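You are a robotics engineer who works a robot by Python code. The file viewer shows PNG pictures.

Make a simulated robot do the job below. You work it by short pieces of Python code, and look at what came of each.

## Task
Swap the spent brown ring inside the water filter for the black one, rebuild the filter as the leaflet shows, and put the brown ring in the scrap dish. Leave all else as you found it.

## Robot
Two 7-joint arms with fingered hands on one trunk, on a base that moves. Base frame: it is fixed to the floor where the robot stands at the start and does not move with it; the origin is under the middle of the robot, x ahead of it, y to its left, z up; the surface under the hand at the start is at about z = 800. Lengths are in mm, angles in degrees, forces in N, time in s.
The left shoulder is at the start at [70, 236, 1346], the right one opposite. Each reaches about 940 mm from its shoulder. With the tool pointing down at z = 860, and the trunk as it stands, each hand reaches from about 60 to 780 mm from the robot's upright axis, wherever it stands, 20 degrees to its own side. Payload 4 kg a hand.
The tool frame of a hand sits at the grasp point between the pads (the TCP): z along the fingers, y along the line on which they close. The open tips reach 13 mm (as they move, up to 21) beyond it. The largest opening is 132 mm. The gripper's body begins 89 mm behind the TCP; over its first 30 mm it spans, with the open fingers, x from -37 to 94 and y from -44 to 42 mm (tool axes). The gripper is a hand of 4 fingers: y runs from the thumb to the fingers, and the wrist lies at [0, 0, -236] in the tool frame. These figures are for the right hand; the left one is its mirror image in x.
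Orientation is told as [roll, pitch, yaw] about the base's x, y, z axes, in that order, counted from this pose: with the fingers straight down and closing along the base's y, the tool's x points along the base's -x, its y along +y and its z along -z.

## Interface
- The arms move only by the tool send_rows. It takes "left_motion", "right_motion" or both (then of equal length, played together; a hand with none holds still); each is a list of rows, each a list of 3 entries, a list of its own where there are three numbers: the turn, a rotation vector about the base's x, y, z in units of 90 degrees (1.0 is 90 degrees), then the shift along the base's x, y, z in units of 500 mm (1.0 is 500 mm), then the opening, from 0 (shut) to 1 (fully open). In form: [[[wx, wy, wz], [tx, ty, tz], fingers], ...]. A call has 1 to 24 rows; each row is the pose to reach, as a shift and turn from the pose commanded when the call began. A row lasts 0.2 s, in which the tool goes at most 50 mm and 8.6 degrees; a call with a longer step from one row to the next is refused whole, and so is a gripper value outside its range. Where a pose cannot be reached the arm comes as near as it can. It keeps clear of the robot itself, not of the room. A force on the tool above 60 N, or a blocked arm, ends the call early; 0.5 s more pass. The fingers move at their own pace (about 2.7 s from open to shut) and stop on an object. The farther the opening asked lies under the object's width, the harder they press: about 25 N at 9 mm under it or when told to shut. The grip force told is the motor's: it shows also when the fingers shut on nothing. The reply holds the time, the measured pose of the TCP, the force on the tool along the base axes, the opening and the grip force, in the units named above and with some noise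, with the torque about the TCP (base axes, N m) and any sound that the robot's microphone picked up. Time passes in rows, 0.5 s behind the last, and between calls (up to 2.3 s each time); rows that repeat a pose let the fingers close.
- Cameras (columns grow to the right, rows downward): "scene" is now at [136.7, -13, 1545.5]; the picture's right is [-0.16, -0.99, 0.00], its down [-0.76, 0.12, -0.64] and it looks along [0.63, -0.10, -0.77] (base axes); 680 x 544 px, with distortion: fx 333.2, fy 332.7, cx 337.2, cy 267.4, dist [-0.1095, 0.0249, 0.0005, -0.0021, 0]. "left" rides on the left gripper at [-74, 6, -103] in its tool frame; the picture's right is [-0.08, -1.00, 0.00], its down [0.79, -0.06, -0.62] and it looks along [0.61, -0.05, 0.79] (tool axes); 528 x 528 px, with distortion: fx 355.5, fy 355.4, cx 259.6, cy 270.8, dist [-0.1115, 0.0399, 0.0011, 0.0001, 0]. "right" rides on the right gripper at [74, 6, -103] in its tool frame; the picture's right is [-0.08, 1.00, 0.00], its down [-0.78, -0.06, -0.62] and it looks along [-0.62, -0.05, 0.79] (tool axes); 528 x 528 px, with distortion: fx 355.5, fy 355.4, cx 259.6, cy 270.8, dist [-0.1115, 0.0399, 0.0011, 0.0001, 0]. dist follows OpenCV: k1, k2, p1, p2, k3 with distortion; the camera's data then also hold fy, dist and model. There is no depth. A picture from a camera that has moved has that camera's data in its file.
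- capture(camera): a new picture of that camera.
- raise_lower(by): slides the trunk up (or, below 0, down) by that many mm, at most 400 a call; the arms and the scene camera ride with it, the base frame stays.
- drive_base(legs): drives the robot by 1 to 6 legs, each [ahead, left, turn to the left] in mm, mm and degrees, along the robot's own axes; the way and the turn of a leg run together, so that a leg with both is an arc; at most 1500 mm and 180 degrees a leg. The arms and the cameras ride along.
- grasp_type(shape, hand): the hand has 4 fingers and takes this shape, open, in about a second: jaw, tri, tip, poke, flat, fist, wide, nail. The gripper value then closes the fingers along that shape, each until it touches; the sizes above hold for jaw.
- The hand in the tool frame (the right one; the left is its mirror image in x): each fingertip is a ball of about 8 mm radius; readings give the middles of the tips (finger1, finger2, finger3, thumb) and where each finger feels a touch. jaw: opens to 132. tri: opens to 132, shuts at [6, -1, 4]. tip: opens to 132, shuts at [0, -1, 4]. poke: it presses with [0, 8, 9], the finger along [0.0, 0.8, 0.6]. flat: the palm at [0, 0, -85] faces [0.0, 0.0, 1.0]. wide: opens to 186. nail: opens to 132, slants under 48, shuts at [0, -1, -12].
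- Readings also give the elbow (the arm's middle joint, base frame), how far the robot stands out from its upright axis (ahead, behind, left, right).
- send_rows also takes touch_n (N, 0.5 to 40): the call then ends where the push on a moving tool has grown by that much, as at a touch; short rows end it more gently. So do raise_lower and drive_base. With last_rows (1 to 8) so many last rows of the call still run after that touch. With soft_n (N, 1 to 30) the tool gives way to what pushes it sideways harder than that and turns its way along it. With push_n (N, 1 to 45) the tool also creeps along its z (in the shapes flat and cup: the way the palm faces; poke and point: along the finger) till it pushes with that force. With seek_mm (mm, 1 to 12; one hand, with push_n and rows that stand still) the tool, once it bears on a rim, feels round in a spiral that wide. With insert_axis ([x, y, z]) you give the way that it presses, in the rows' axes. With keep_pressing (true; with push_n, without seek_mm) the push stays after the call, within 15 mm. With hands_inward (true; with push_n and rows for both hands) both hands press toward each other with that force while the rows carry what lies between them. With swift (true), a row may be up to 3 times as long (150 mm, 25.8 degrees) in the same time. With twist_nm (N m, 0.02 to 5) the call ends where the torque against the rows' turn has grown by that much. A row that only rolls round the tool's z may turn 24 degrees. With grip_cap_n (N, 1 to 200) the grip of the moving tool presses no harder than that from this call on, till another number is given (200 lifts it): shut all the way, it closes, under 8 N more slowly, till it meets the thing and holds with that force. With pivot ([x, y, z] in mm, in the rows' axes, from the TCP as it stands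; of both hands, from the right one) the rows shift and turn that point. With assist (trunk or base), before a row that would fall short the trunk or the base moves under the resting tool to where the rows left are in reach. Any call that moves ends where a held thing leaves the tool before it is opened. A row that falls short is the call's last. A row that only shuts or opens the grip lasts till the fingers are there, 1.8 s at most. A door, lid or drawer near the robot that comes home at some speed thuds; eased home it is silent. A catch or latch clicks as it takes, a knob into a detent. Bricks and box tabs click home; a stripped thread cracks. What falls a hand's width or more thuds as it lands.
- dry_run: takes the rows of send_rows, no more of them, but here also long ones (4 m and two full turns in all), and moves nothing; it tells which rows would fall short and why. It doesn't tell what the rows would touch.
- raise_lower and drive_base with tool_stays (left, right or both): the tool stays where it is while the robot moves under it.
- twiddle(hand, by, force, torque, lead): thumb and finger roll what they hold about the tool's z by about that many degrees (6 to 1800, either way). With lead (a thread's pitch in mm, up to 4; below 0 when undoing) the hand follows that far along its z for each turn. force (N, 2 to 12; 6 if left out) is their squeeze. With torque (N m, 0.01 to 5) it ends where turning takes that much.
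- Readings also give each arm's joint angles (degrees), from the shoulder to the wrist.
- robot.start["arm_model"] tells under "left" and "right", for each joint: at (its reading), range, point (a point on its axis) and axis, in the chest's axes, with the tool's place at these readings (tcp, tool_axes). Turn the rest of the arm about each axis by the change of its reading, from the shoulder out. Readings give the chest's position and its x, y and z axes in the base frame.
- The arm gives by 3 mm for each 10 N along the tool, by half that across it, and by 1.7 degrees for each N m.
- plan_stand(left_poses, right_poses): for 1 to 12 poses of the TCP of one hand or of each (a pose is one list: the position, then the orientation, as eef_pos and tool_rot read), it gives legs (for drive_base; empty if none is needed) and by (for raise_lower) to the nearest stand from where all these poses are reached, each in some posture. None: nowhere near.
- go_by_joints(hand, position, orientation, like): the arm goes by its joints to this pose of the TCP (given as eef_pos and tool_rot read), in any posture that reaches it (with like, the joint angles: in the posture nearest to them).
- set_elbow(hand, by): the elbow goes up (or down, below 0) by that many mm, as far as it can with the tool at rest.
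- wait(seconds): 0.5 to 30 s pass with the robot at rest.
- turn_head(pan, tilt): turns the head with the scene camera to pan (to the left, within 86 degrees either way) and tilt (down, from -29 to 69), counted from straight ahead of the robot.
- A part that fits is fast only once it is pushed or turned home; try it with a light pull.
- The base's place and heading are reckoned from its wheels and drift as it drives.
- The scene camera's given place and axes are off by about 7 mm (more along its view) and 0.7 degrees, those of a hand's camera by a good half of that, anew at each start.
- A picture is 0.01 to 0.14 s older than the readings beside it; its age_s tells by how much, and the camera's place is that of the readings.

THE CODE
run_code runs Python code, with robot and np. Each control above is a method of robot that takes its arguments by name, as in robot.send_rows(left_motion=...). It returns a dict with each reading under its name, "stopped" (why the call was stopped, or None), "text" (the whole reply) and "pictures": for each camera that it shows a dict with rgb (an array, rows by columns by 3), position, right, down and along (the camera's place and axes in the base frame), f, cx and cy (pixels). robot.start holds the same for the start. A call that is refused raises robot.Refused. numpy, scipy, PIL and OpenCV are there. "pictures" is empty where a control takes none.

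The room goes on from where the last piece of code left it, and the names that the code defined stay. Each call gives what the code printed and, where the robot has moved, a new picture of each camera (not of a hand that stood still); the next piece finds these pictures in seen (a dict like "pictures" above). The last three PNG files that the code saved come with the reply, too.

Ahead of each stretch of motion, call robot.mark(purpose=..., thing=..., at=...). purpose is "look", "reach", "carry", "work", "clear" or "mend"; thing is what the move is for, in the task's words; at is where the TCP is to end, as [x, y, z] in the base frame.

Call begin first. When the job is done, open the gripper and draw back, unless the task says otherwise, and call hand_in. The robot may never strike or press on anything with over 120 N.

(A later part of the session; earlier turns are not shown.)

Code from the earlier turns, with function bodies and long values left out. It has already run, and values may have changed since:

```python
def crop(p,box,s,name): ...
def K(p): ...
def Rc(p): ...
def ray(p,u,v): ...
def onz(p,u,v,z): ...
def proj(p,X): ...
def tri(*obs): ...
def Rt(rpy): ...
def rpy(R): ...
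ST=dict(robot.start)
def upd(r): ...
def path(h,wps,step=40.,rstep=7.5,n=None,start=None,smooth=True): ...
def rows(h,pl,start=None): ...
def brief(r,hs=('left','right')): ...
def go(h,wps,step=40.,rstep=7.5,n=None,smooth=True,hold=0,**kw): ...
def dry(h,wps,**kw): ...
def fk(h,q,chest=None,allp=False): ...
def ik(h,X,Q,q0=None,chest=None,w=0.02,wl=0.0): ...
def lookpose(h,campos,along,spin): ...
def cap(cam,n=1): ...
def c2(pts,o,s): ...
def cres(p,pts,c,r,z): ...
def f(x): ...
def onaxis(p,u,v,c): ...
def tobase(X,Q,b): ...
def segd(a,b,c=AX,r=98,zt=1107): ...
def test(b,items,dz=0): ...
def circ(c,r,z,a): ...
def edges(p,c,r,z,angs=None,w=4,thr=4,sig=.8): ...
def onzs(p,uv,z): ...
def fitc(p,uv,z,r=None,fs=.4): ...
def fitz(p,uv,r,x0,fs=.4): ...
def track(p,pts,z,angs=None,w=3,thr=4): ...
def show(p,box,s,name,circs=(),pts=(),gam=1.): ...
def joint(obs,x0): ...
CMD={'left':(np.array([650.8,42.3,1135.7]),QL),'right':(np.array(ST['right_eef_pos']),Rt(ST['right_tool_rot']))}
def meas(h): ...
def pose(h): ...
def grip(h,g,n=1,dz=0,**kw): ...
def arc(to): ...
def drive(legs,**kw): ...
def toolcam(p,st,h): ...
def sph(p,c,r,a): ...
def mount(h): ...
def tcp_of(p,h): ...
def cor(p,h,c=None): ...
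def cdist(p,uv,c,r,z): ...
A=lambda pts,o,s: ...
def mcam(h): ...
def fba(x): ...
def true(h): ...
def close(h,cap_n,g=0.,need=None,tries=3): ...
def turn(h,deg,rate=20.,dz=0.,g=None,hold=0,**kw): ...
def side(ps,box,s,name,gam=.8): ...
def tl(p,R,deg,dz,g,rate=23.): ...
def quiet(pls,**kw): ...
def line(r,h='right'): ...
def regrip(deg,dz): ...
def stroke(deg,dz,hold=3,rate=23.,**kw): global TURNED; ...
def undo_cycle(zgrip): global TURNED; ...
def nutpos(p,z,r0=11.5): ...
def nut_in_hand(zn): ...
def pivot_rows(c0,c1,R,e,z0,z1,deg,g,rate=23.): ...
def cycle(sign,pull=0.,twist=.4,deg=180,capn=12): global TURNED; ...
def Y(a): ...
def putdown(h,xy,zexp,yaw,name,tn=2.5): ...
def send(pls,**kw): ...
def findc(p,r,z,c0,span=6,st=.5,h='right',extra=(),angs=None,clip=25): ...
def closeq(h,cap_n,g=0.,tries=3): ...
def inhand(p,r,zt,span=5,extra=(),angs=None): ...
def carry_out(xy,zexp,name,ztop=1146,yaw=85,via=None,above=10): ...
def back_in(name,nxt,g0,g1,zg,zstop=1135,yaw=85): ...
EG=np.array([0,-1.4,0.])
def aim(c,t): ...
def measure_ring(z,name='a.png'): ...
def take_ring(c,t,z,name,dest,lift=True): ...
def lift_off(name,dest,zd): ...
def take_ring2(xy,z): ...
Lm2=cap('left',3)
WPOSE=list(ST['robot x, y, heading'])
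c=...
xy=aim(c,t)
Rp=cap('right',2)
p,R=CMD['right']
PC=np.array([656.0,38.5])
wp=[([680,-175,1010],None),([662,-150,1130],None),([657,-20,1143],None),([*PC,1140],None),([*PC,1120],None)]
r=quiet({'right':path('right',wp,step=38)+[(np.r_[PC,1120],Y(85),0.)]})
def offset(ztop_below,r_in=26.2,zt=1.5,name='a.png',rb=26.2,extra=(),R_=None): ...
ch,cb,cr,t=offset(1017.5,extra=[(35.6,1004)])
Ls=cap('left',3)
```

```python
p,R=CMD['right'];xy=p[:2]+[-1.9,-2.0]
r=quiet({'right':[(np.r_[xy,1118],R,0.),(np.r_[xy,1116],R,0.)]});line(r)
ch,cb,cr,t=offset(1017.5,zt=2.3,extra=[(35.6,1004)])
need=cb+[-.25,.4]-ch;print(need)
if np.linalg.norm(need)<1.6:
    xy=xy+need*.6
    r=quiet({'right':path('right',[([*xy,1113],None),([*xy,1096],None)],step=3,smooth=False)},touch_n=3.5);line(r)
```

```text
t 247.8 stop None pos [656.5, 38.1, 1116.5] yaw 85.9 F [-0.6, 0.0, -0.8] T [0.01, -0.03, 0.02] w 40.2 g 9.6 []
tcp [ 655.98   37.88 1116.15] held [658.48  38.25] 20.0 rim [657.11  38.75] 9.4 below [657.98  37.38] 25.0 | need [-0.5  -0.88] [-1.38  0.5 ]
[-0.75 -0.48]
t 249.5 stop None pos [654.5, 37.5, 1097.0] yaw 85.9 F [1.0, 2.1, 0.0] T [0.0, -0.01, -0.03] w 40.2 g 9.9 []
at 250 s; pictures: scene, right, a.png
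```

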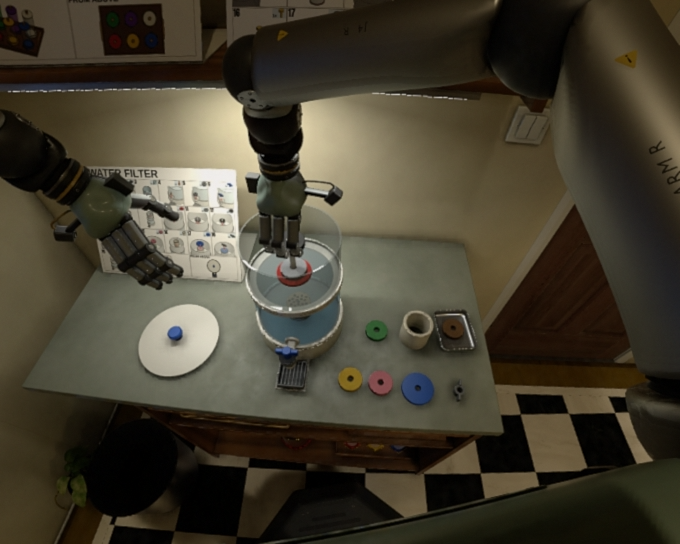

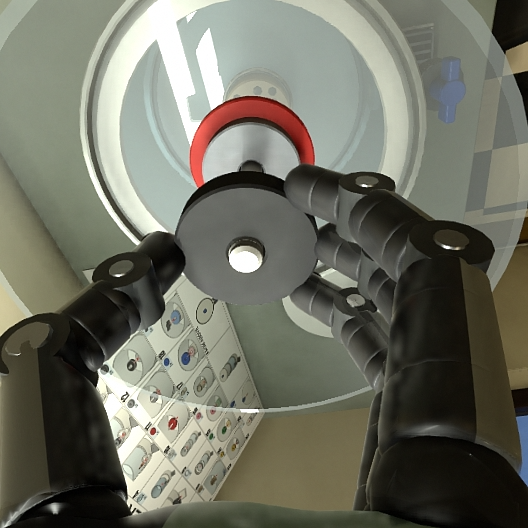

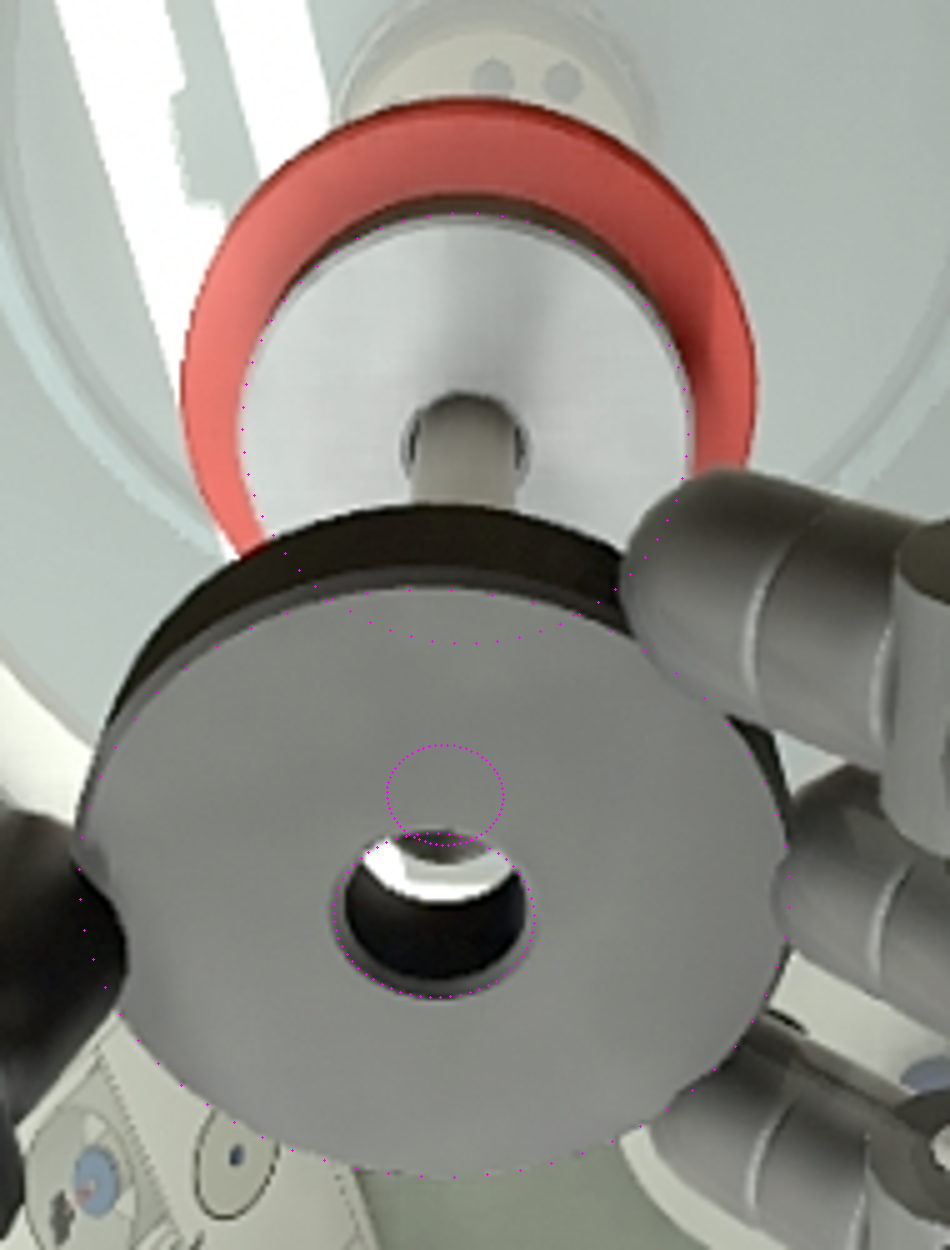

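```python
p,R=CMD['right'];xy=p[:2]+[.6,1.2]
r=quiet({'right':path('right',[([*xy,1090],None),([*xy,1027],None)],step=5,smooth=False)},touch_n=4);line(r);print(CMD['right'][0])
Lt=cap('left',3);show(Lt,(170,160,350,320),6,'b.png',gam=.7)
```

```text
t 253.0 stop stopped in row 14 (right hand): the force on the tool changed by as much as was asked; the commanded pose now lies on the row's line, as far along as the tool got pos [656.6, 37.6, 1032.4] yaw 85.9 F [0.5, -0.5, 1.5] T [-0.01, -0.01, 0.03] w 40.4 g 9.7 []
[ 654.25   37.41 1032.43]
at 253 s; pictures: scene, right, b.png
```

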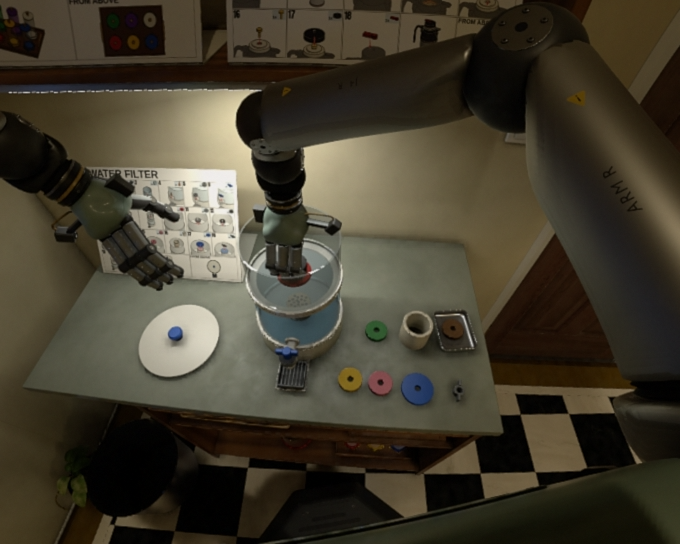

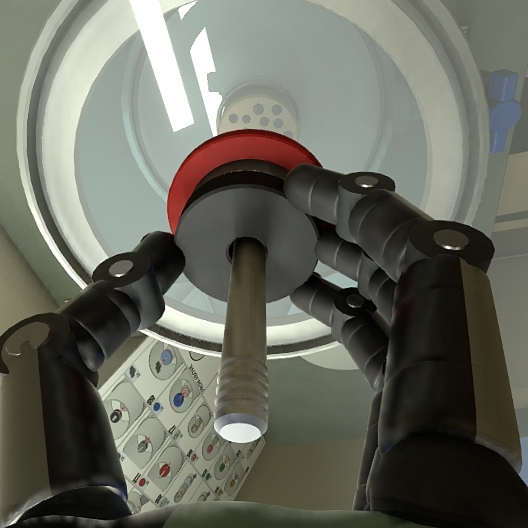

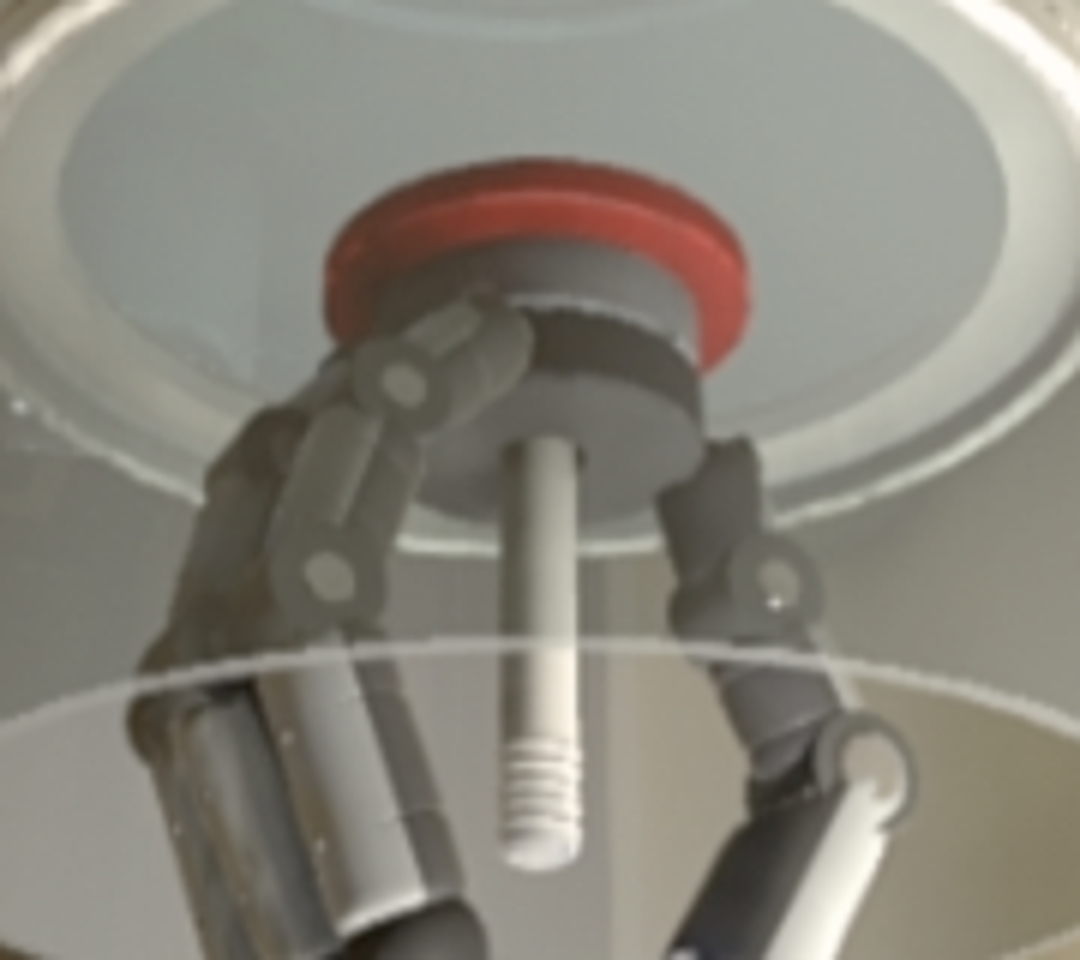

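```python
def out_to(name,nxt,g0,xy,zh,g1,zg,yaw=85,near=True):
    p,R=CMD['right']
    robot.mark(purpose='clear',thing=name,at=[p[0],p[1],1135])
    r=quiet({'right':[(p,R,g0)]});line(r)
    robot.mark(purpose='reach',thing=nxt,at=[*xy,zg])
    xy=np.array(xy,float);d=(xy-p[:2])/np.linalg.norm(xy-p[:2]);m=p[:2]+d*min(180,np.linalg.norm(xy-p[:2])-8)
    wp=[([p[0],p[1],min(p[2]+30,1125)],None,g0),([p[0],p[1],1137],None,g0),([*m,1133],Y(85+(yaw-85)*.5),g1),([*xy,1050 if near else zh+110],Y(85+(yaw-85)*.9)),([*xy,zh],Y(yaw))]
    r=quiet({'right':path('right',wp,step=42)});line(r);return r
def pick(name,rr,z,zg,g,capn=10,extra=None,span=6,off=[0,0]):
    R_=cap('right',3);t,Q=tcp_of(R_,'right');c,s=findc(R_,rr,z,t[:2]+[1.4,0],span=span,extra=[(7.4,z)] if extra is None else extra)
    print('seen',c,s,'tcp',t);show(cor(R_,'right'),(130,60,390,320),4,'a.png',circs=[(*c,rr,z)],gam=.6)
    if s<12: return False
    p,R=CMD['right'];xy=p[:2]+.8*(aim(c,t)-p[:2])+off
    r=quiet({'right':path('right',[([*xy,zg+12],None),([*xy,zg],None,g)],step=15)});line(r)
    if r['stopped']: return False
    r=closeq('right',capn);R2=cap('right',2);e,s=inhand(R2,rr,zg-z,extra=[(7.4,zg-z)] if extra is None else []);print('held',e,s)
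    return ST['right_grip_force']>.7*capn and np.linalg.norm(e-EG[:2])<4
r=out_to('black ring','yellow ring',.52,[519.5,-99],850,.54,815)
ok=pick('yellow',26.2,813.5,815,.52)
print(ok)
```

```text
t 254.6 stop None pos [654.9, 38.1, 1031.3] yaw 85.9 F [-0.06, 0.18, 0.28] T [-0.01, 0.01, 0.03] w 70.0 g 0.0 []
t 258.3 stop None pos [521.5, -98.8, 848.0] yaw 85.9 F [-1.1, 0.0, 0.4] T [0.02, -0.01, -0.02] w 70.3 g 0.0 []
seen [ 521.79 -100.34] 17.0 tcp [521.89 -98.22 847.81]
t 259.3 stop None pos [517.8, -99.4, 813.8] yaw 85.9 F [-0.4, -1.2, 3.4] T [0.0, 0.12, 0.06] w 69.1 g 0.1 []
t 261.7 stop None pos [517.8, -99.6, 813.9] yaw 85.9 F [-0.6, 0.13, 3.34] T [0.05, 0.11, 0.03] w 41.4 g 9.7 []
[[22.4, 22.2, 4.7], [-0.1, 33.2, 4.9], [-23.0, 25.3, 5.2], [0.0, -32.7, 4.1]] [[19.7, 18.4, 7.1], [-0.6, 28.1, 8.0], [-20.3, 20.7, 8.3], [1.7, -25.9, 4.3]]
held [-1.43 -0.78] 14.6
True
at 262 s; pictures: scene, right, a.png
```

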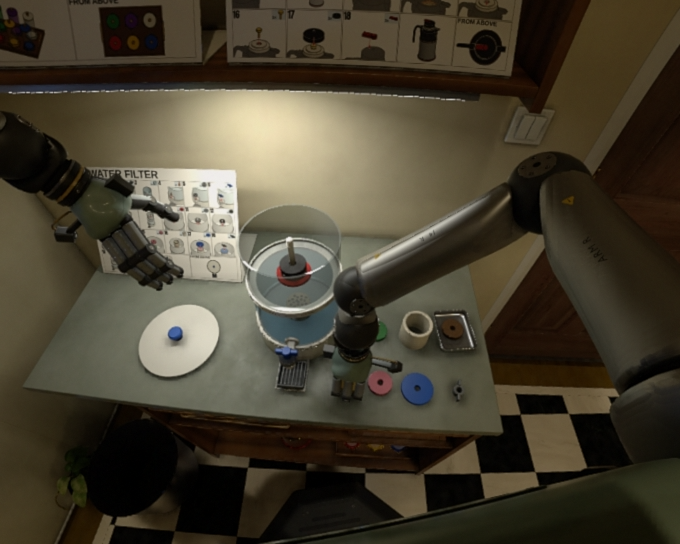

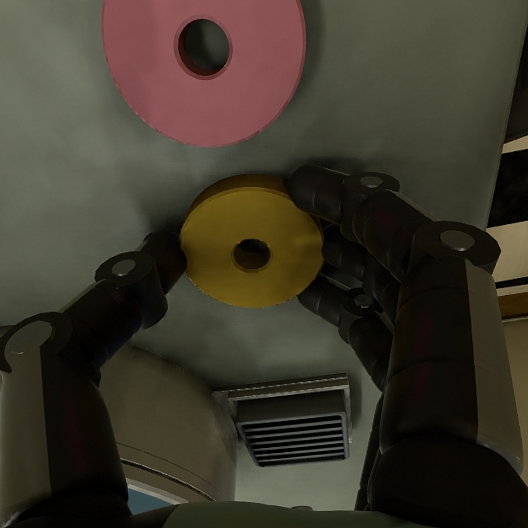

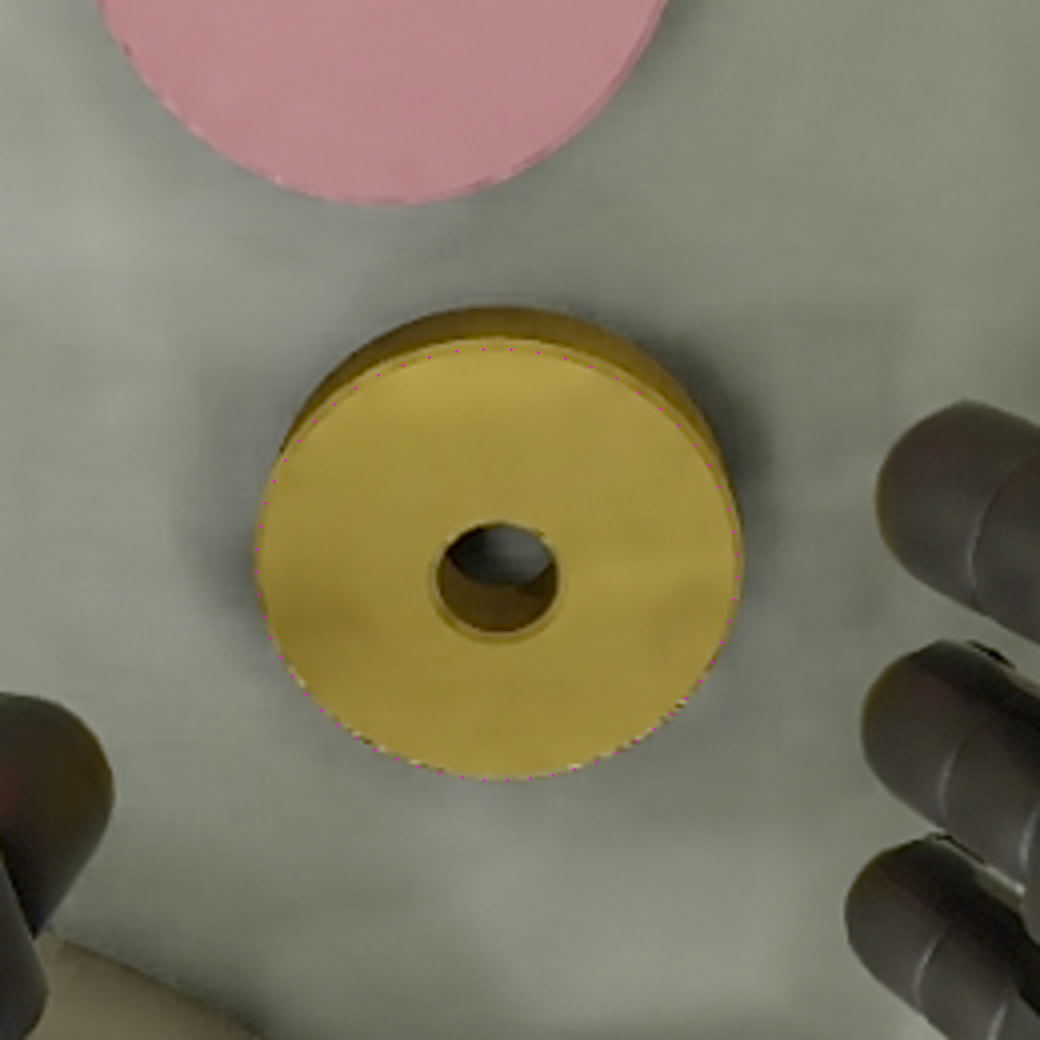

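```python
POST=np.array([656.7,37.2])
def carry_in(name,e,zh,zseat,ztop=1140,rise=1050):
    p,R=CMD['right'];xy=POST-(Y(85)@np.r_[e,0])[:2]
    robot.mark(purpose='carry',thing=name,at=[*xy,zseat])
    d=(xy-p[:2])/np.linalg.norm(xy-p[:2]);m=xy-d*min(180,np.linalg.norm(xy-p[:2])-8)
    wp=[([p[0],p[1],p[2]+25],None),([p[0],p[1],rise],None),([*m,ztop-6],Y(85)),([*(xy-d*25),ztop+2],None),([*xy,ztop-3],None)]
    pl=path('right',wp,step=38);pl+=path('right',[([*xy,zh],None)],step=9,start=pl[-1][:2],smooth=False);pl+=[pl[-1]]
    r=quiet({'right':pl});line(r);return r
def thread_on(need,zseat,z1=1094):
    p,R=CMD['right'];xy=p[:2]+need
    r=quiet({'right':[(np.r_[xy,p[2]-1.5],R,0.)]+path('right',[([*xy,z1],None)],step=3,smooth=False,start=(np.r_[xy,p[2]-1.5],R))},touch_n=3.5);line(r)
    if r['stopped']: return r,False
    F=np.array(r['right_ft_force'][:2]);xy=xy+np.clip(F*.4,-1.2,1.2)*(np.linalg.norm(F)>1.2)
    r=quiet({'right':path('right',[([*xy,z1-5],None),([*xy,zseat-6],None)],step=5,smooth=False)},touch_n=4);line(r);print(CMD['right'][0])
    return r,abs(r['right_eef_pos'][2]-zseat)<2.5
r=carry_in('yellow ring',[-1.43,-.78],1118,1044)
ch,cb,cr,t=offset(1030.5,zt=1.0,extra=[(35.6,1004)])
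```

```text
t 265.7 stop None pos [656.3, 37.1, 1117.9] yaw 86.0 F [-0.6, 0.0, -0.4] T [-0.06, 0.0, 0.03] w 40.9 g 9.6 []
tcp [ 657.82   36.05 1116.65] held [659.19  37.18] 24.0 rim [656.44  37.05] 9.5 below [658.44  36.68] 23.2 | need [-0.75 -0.5 ] [-2.75 -0.12]
at 266 s; pictures: scene, right, a.png
```

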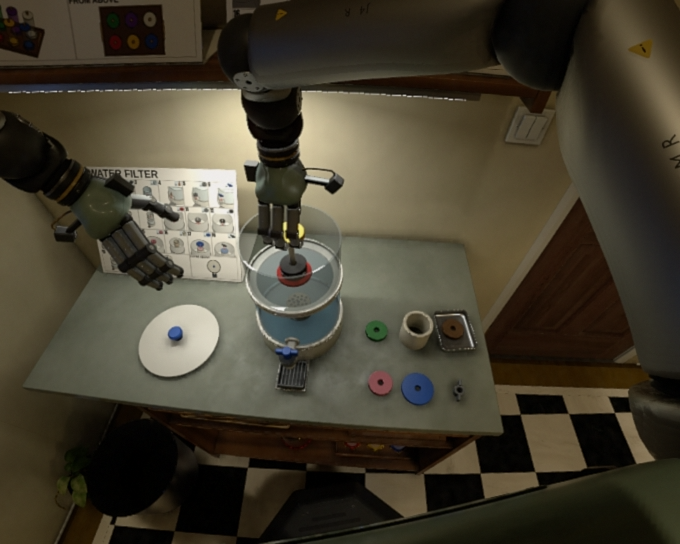

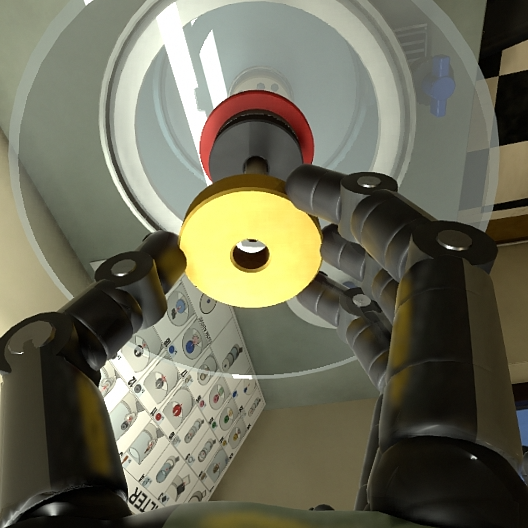

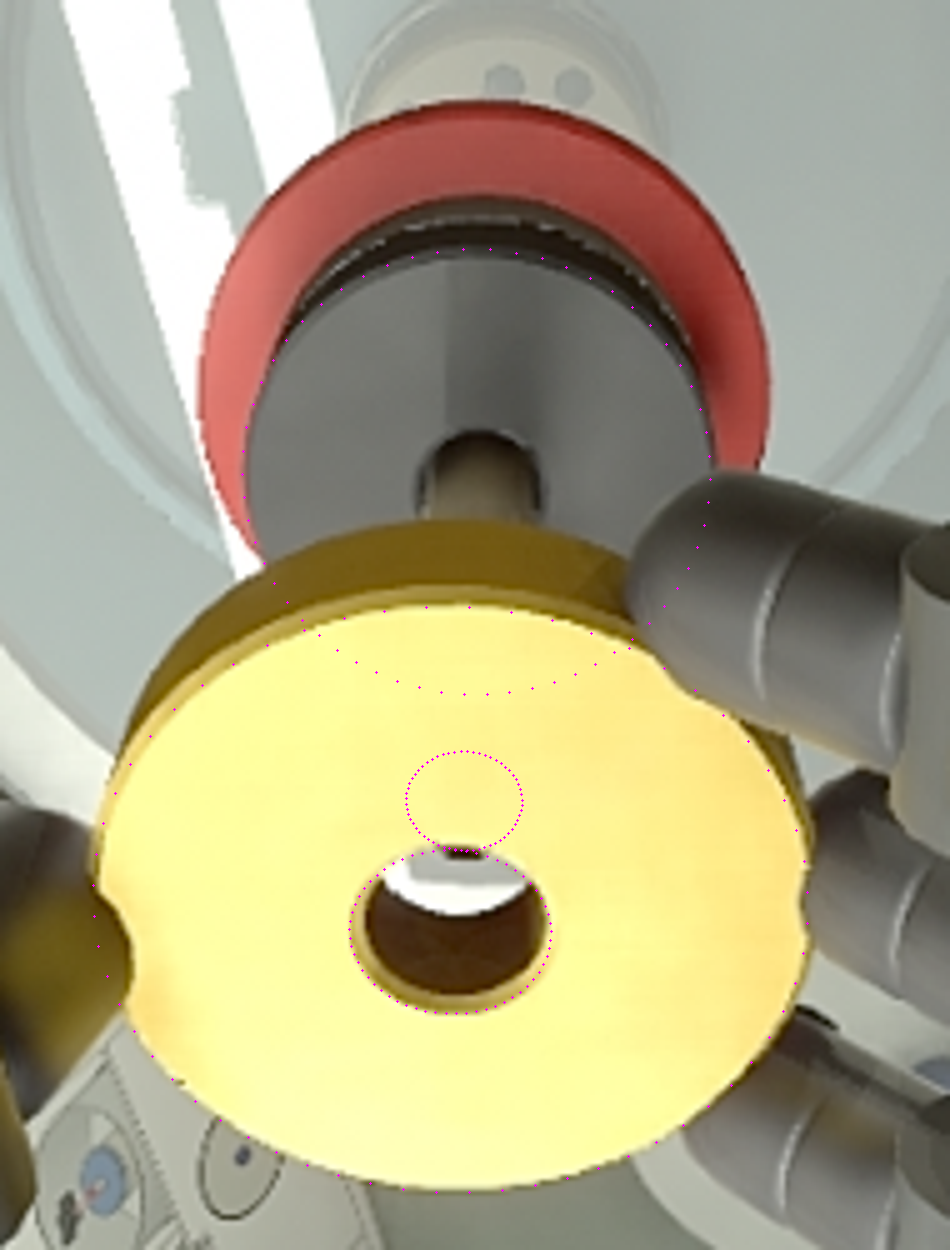

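```python
r,ok=thread_on(np.array([-.4,.2]),1044.5)
Lt=cap('left',3);show(Lt,(170,160,350,320),6,'b.png',gam=.7)
print(ok)
if ok:
    r=out_to('yellow ring','green ring',.52,[649,-149.5],850,.54,816)
    ok=pick('green',26.2,813.5,816.3,.52)
    print(ok)
```

```text
t 268.0 stop None pos [655.8, 36.4, 1091.6] yaw 85.9 F [0.6, 0.4, -0.3] T [0.0, 0.01, -0.02] w 40.9 g 10.2 []
t 271.0 stop stopped in row 12 (right hand): the force on the tool changed by as much as was asked; the commanded pose now lies on the row's line, as far along as the tool got pos [655.0, 35.3, 1043.2] yaw 85.9 F [0.2, -0.1, 0.8] T [0.02, 0.05, -0.04] w 40.9 g 10.5 []
[ 655.4    36.04 1043.12]
True
t 272.6 stop None pos [655.1, 34.3, 1044.5] yaw 85.9 F [0.09, 0.37, 0.35] T [-0.01, 0.01, 0.01] w 69.3 g 0.1 []
t 276.9 stop None pos [646.3, -150.8, 849.7] yaw 85.9 F [-0.2, -1.1, -0.3] T [0.01, -0.05, 0.04] w 70.8 g 0.0 []
seen [ 652.71 -149.65] 15.7 tcp [ 647.56 -149.27  849.56]
t 278.8 stop None pos [653.1, -150.0, 818.6] yaw 85.9 F [-0.1, -0.1, -0.3] T [0.01, -0.01, 0.0] w 69.2 g 0.0 []
t 281.1 stop None pos [653.1, -150.0, 818.6] yaw 85.9 F [0.29, -0.27, 0.27] T [-0.02, -0.01, -0.02] w 40.7 g 9.9 []
[[22.9, 23.4, 4.6], [-0.1, 33.3, 5.6], [-23.0, 20.8, 4.6], [-0.1, -31.4, 3.1]] [[18.6, 20.5, 6.1], [-1.4, 26.8, 6.1], [-18.1, 18.5, 5.8], [1.3, -24.0, 5.3]]
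held [ 2.99 -0.21] 9.3
True
at 281 s; pictures: scene, right, b.png, a.png
```

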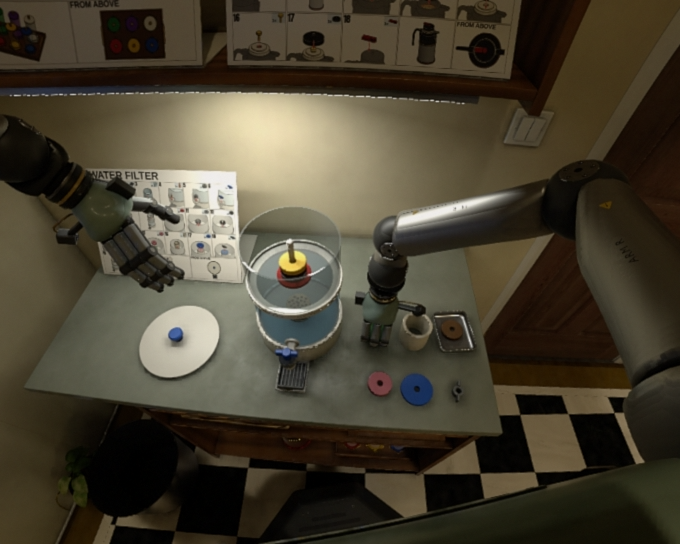

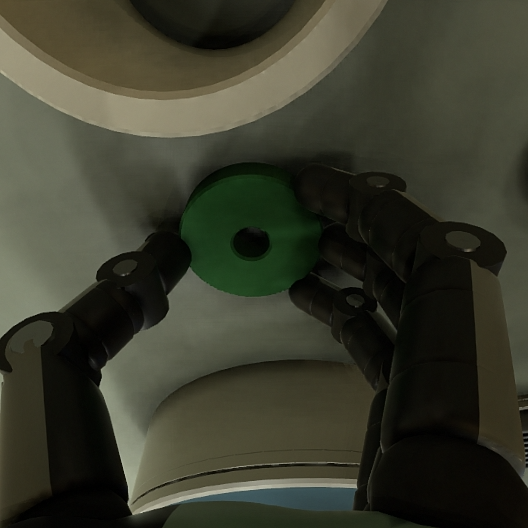

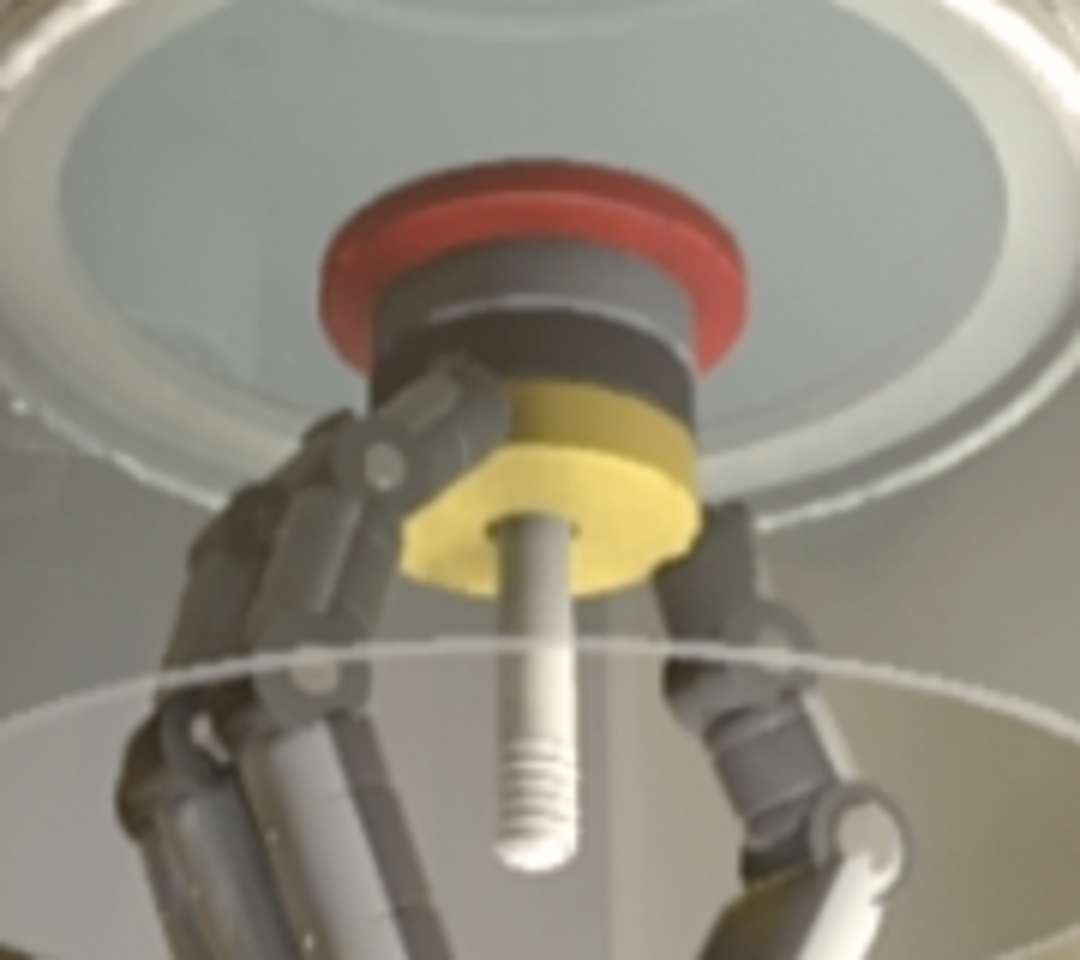

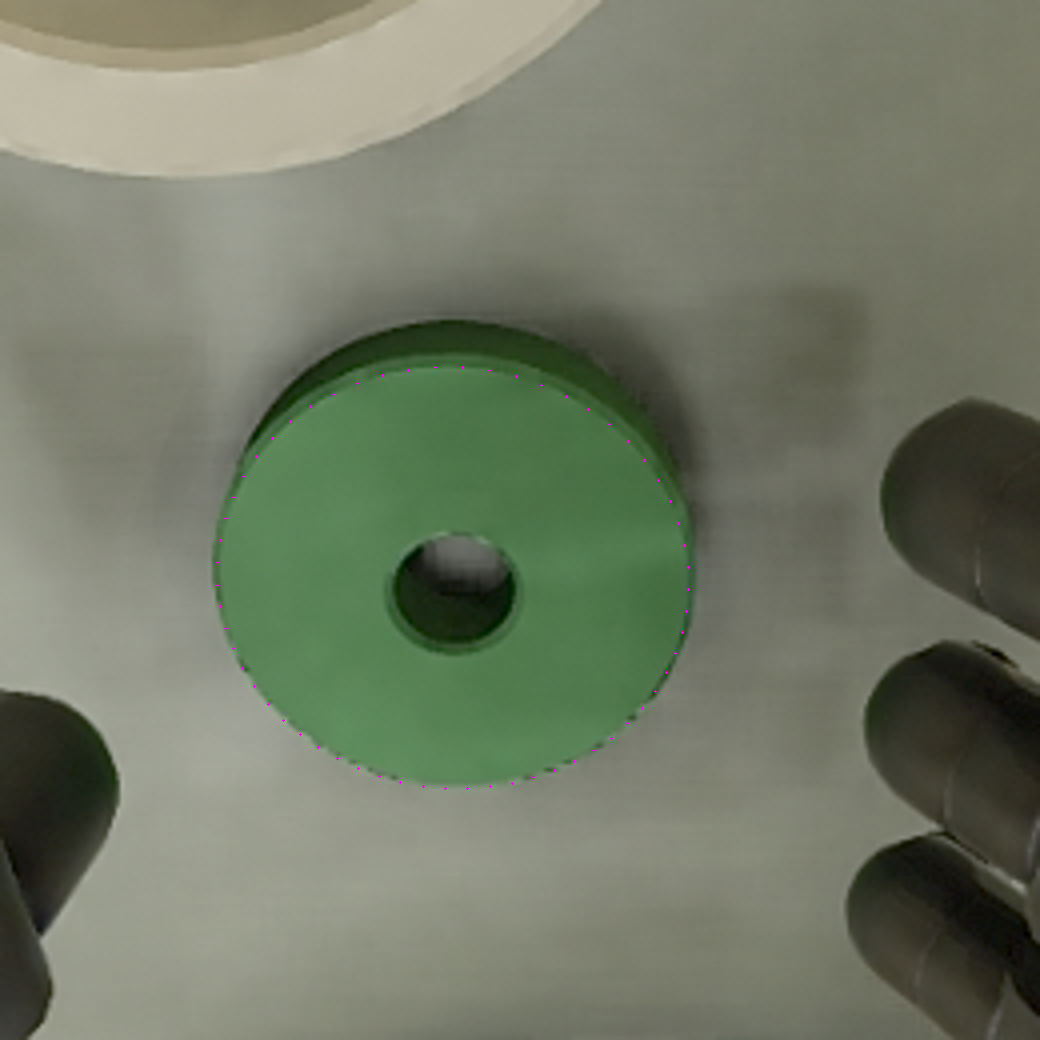

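```python
p,R=CMD['right']
robot.mark(purpose='mend',thing='green ring',at=[p[0],p[1],815])
q=p+[-.8,-.8,-3.4]
r=quiet({'right':[(p,R,.44),(q,R,.44),(q,R,.44)]});line(r)
r=closeq('right',10)
zt=r['right_eef_pos'][2]-813.5;R2=cap('right',2);e,s=inhand(R2,26.2,zt,extra=[(7.4,zt)]);print(zt,e,s)
```

```text
t 282.9 stop None pos [650.9, -149.2, 815.3] yaw 86.0 F [-0.2, -0.8, 2.5] T [0.03, 0.07, 0.03] w 58.5 g 0.0 []
t 284.9 stop None pos [650.8, -149.4, 815.0] yaw 86.0 F [-0.65, -0.05, 2.4] T [0.03, 0.06, -0.03] w 41.7 g 10.3 []
[[22.7, 22.8, 5.1], [-1.5, 32.4, 4.0], [-22.6, 20.8, 5.3], [0.4, -33.6, 3.5]] [[19.2, 19.5, 6.2], [-0.8, 28.3, 8.3], [-17.2, 17.2, 5.2], [1.8, -25.7, 3.7]]
1.5 [ 1.14 -1.59] 10.9
at 285 s; pictures: scene, right
```

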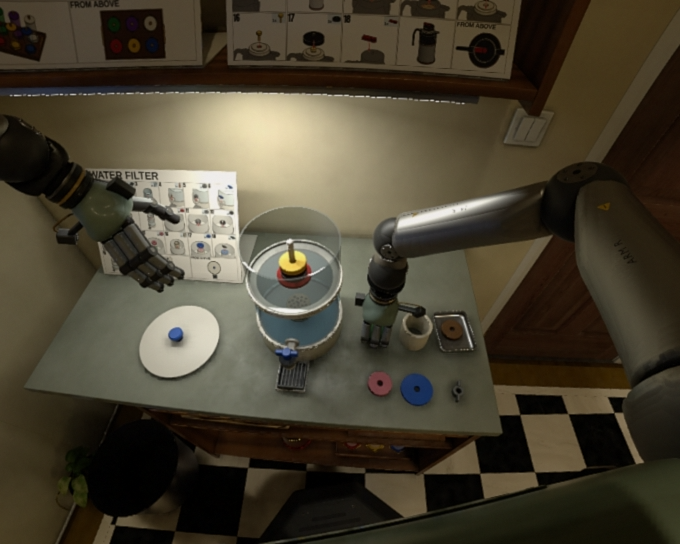

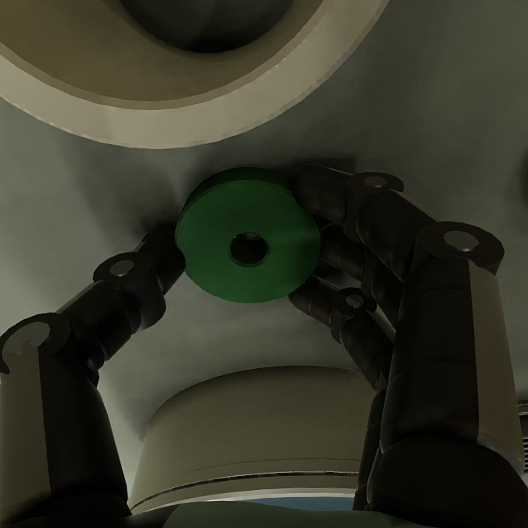

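```python
r=carry_in('green ring',e,1118,1058)
ch,cb,cr,t=offset(1043.5,zt=1.7,extra=[(35.6,1004)])
need=cb+[0,.7]-ch;print(need)
ok=False
if np.linalg.norm(need)<2.2:
    r,ok=thread_on(need*.7,1058.2)
    Lt=cap('left',3);show(Lt,(170,160,350,320),6,'b.png',gam=.7)
print(ok)
```

```text
t 289.6 stop None pos [655.0, 41.0, 1118.8] yaw 85.9 F [0.1, 0.3, -0.5] T [0.0, 0.01, 0.01] w 41.5 g 10.2 []
tcp [ 654.83   39.37 1117.92] held [656.58  38.24] 22.7 rim [655.71  37.74] 9.2 below [656.46  35.87] 24.9 | need [-0.12 -2.38] [-0.88 -0.5 ]
[-0.12 -1.67]
t 291.8 stop None pos [655.6, 38.6, 1094.4] yaw 85.9 F [-0.7, 1.9, -0.9] T [-0.01, 0.03, -0.03] w 41.5 g 10.1 []
t 294.3 stop stopped in row 9 (right hand): the force on the tool changed by as much as was asked; the commanded pose now lies on the row's line, as far along as the tool got pos [655.3, 39.3, 1057.0] yaw 85.9 F [0.2, 0.6, 1.5] T [0.01, 0.02, 0.05] w 41.5 g 10.5 []
[ 654.85   38.06 1057.08]
True
at 294 s; pictures: scene, right, a.png, b.png
```

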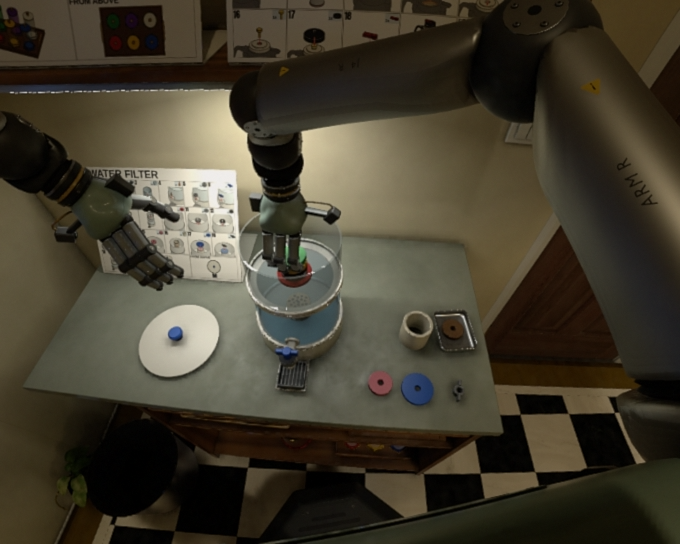

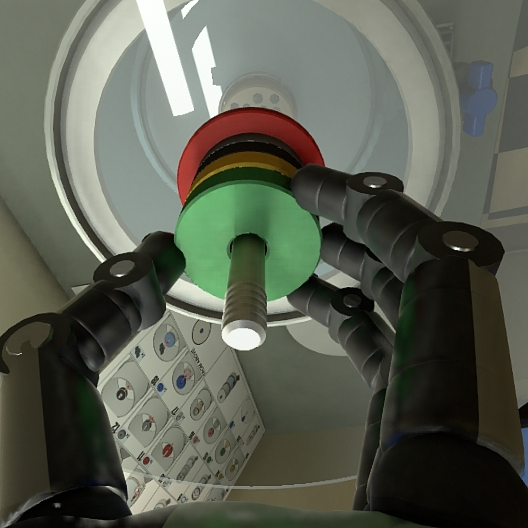

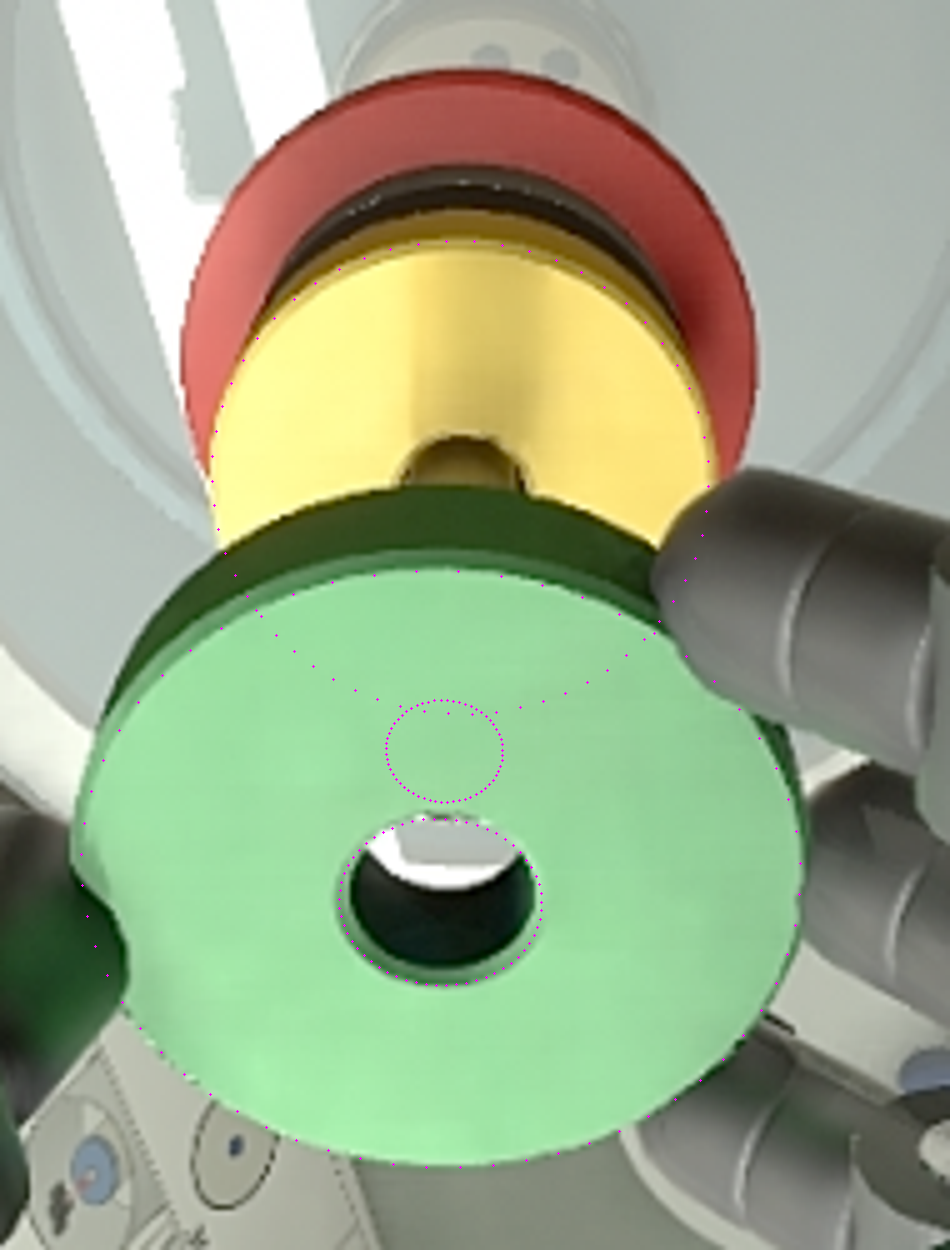

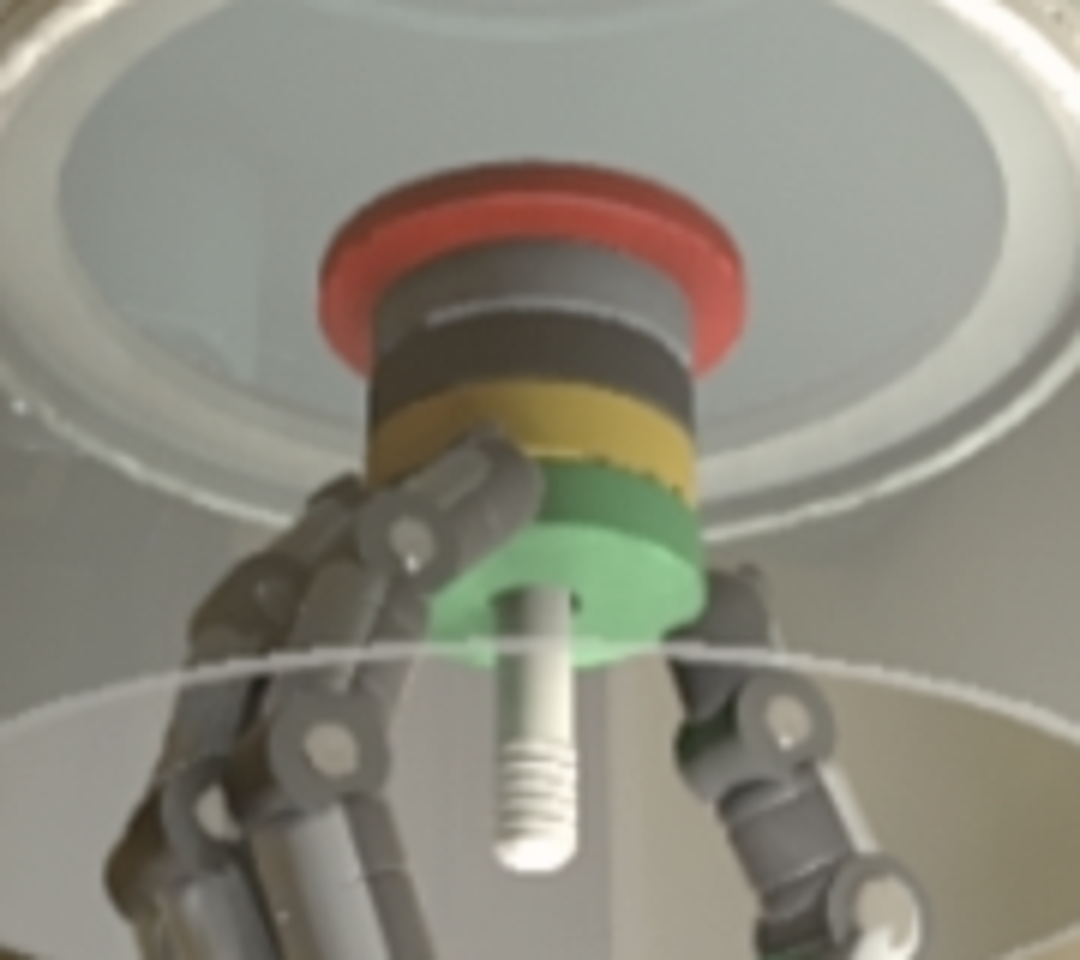

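```python
def pick(name,rr,z,zg,g,capn=10,extra=None,span=6,zmax=1.3):
    R_=cap('right',3);t,Q=tcp_of(R_,'right');c,s=findc(R_,rr,z,t[:2]+[1.4,0],span=span,extra=[(7.4,z)] if extra is None else extra)
    print('seen',c,s,'tcp',t);show(cor(R_,'right'),(130,60,390,320),4,'c.png',circs=[(*c,rr,z)],gam=.6)
    if s<12: return None
    p,R=CMD['right'];xy=p[:2]+.7*(aim(c,t)-p[:2])
    r=quiet({'right':path('right',[([*xy,zg+12],None),([*xy,zg],None,g)],step=15)});line(r)
    if r['stopped']: return None
    dz=r['right_eef_pos'][2]-zg
    if dz>zmax and r['right_ft_force'][2]<1.5:
        r=quiet({'right':[(np.r_[xy,zg-dz],R,g)]});line(r)
    r=closeq('right',capn);zt=r['right_eef_pos'][2]-z;R2=cap('right',2);e,s=inhand(R2,rr,zt,extra=[(7.4,zt)] if extra is None else [(a,r['right_eef_pos'][2]-b) for a,b in extra]);print('held',e,s,'zt',zt)
    return (e,zt) if ST['right_grip_force']>.7*capn and np.linalg.norm(e-EG[:2])<4 else None
r=out_to('green ring','pink ring',.52,[519.5,-171.5],850,.54,815)
h_=pick('pink',26.2,813.5,815,.52)
if h_ is not None and h_[1]<3.2:
    e,zt=h_
    r=carry_in('pink ring',e,1118,1070)
    ch,cb,cr,t=offset(1056.5,zt=zt,extra=[(35.6,1004)])
    need=cb+[0,1.]-ch;print(need)
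```

```text
t 295.7 stop None pos [655.3, 39.2, 1056.6] yaw 85.9 F [0.13, 0.29, 0.46] T [-0.01, -0.02, 0.01] w 70.5 g 0.1 []
t 299.9 stop None pos [520.3, -173.8, 849.5] yaw 85.9 F [-0.1, -0.3, -0.1] T [0.02, 0.02, 0.0] w 70.9 g 0.0 []
seen [ 521.64 -167.79] 18.1 tcp [ 521.49 -173.04  849.44]
t 301.0 stop None pos [520.9, -168.1, 814.7] yaw 85.9 F [0.4, 0.1, 0.1] T [0.02, -0.01, 0.0] w 67.9 g 0.1 []
t 303.4 stop None pos [520.1, -167.6, 815.5] yaw 85.9 F [0.31, 0.18, 0.66] T [0.05, 0.04, -0.02] w 42.2 g 10.3 []
[[23.2, 20.6, 4.6], [0.1, 31.4, 5.4], [-22.7, 21.7, 5.0], [0.0, -33.9, 3.4]] [[18.3, 16.2, 5.7], [0.1, 24.5, 4.6], [-20.5, 16.7, 4.5], [0.7, -26.9, 3.4]]
held [-1.16 -2.17] 15.8 zt 2.0
t 308.2 stop None pos [653.8, 36.9, 1118.1] yaw 85.9 F [0.8, 0.3, -0.4] T [0.0, -0.02, 0.0] w 41.9 g 9.4 []
tcp [ 654.48   37.19 1117.27] held [657.35  37.94] 23.1 rim [655.73  36.19] 9.8 below [657.35  35.56] 22.4 | need [ 0.   -2.38] [-1.62 -1.75]
[ 0.   -1.38]
at 308 s; pictures: scene, right, c.png, a.png
```

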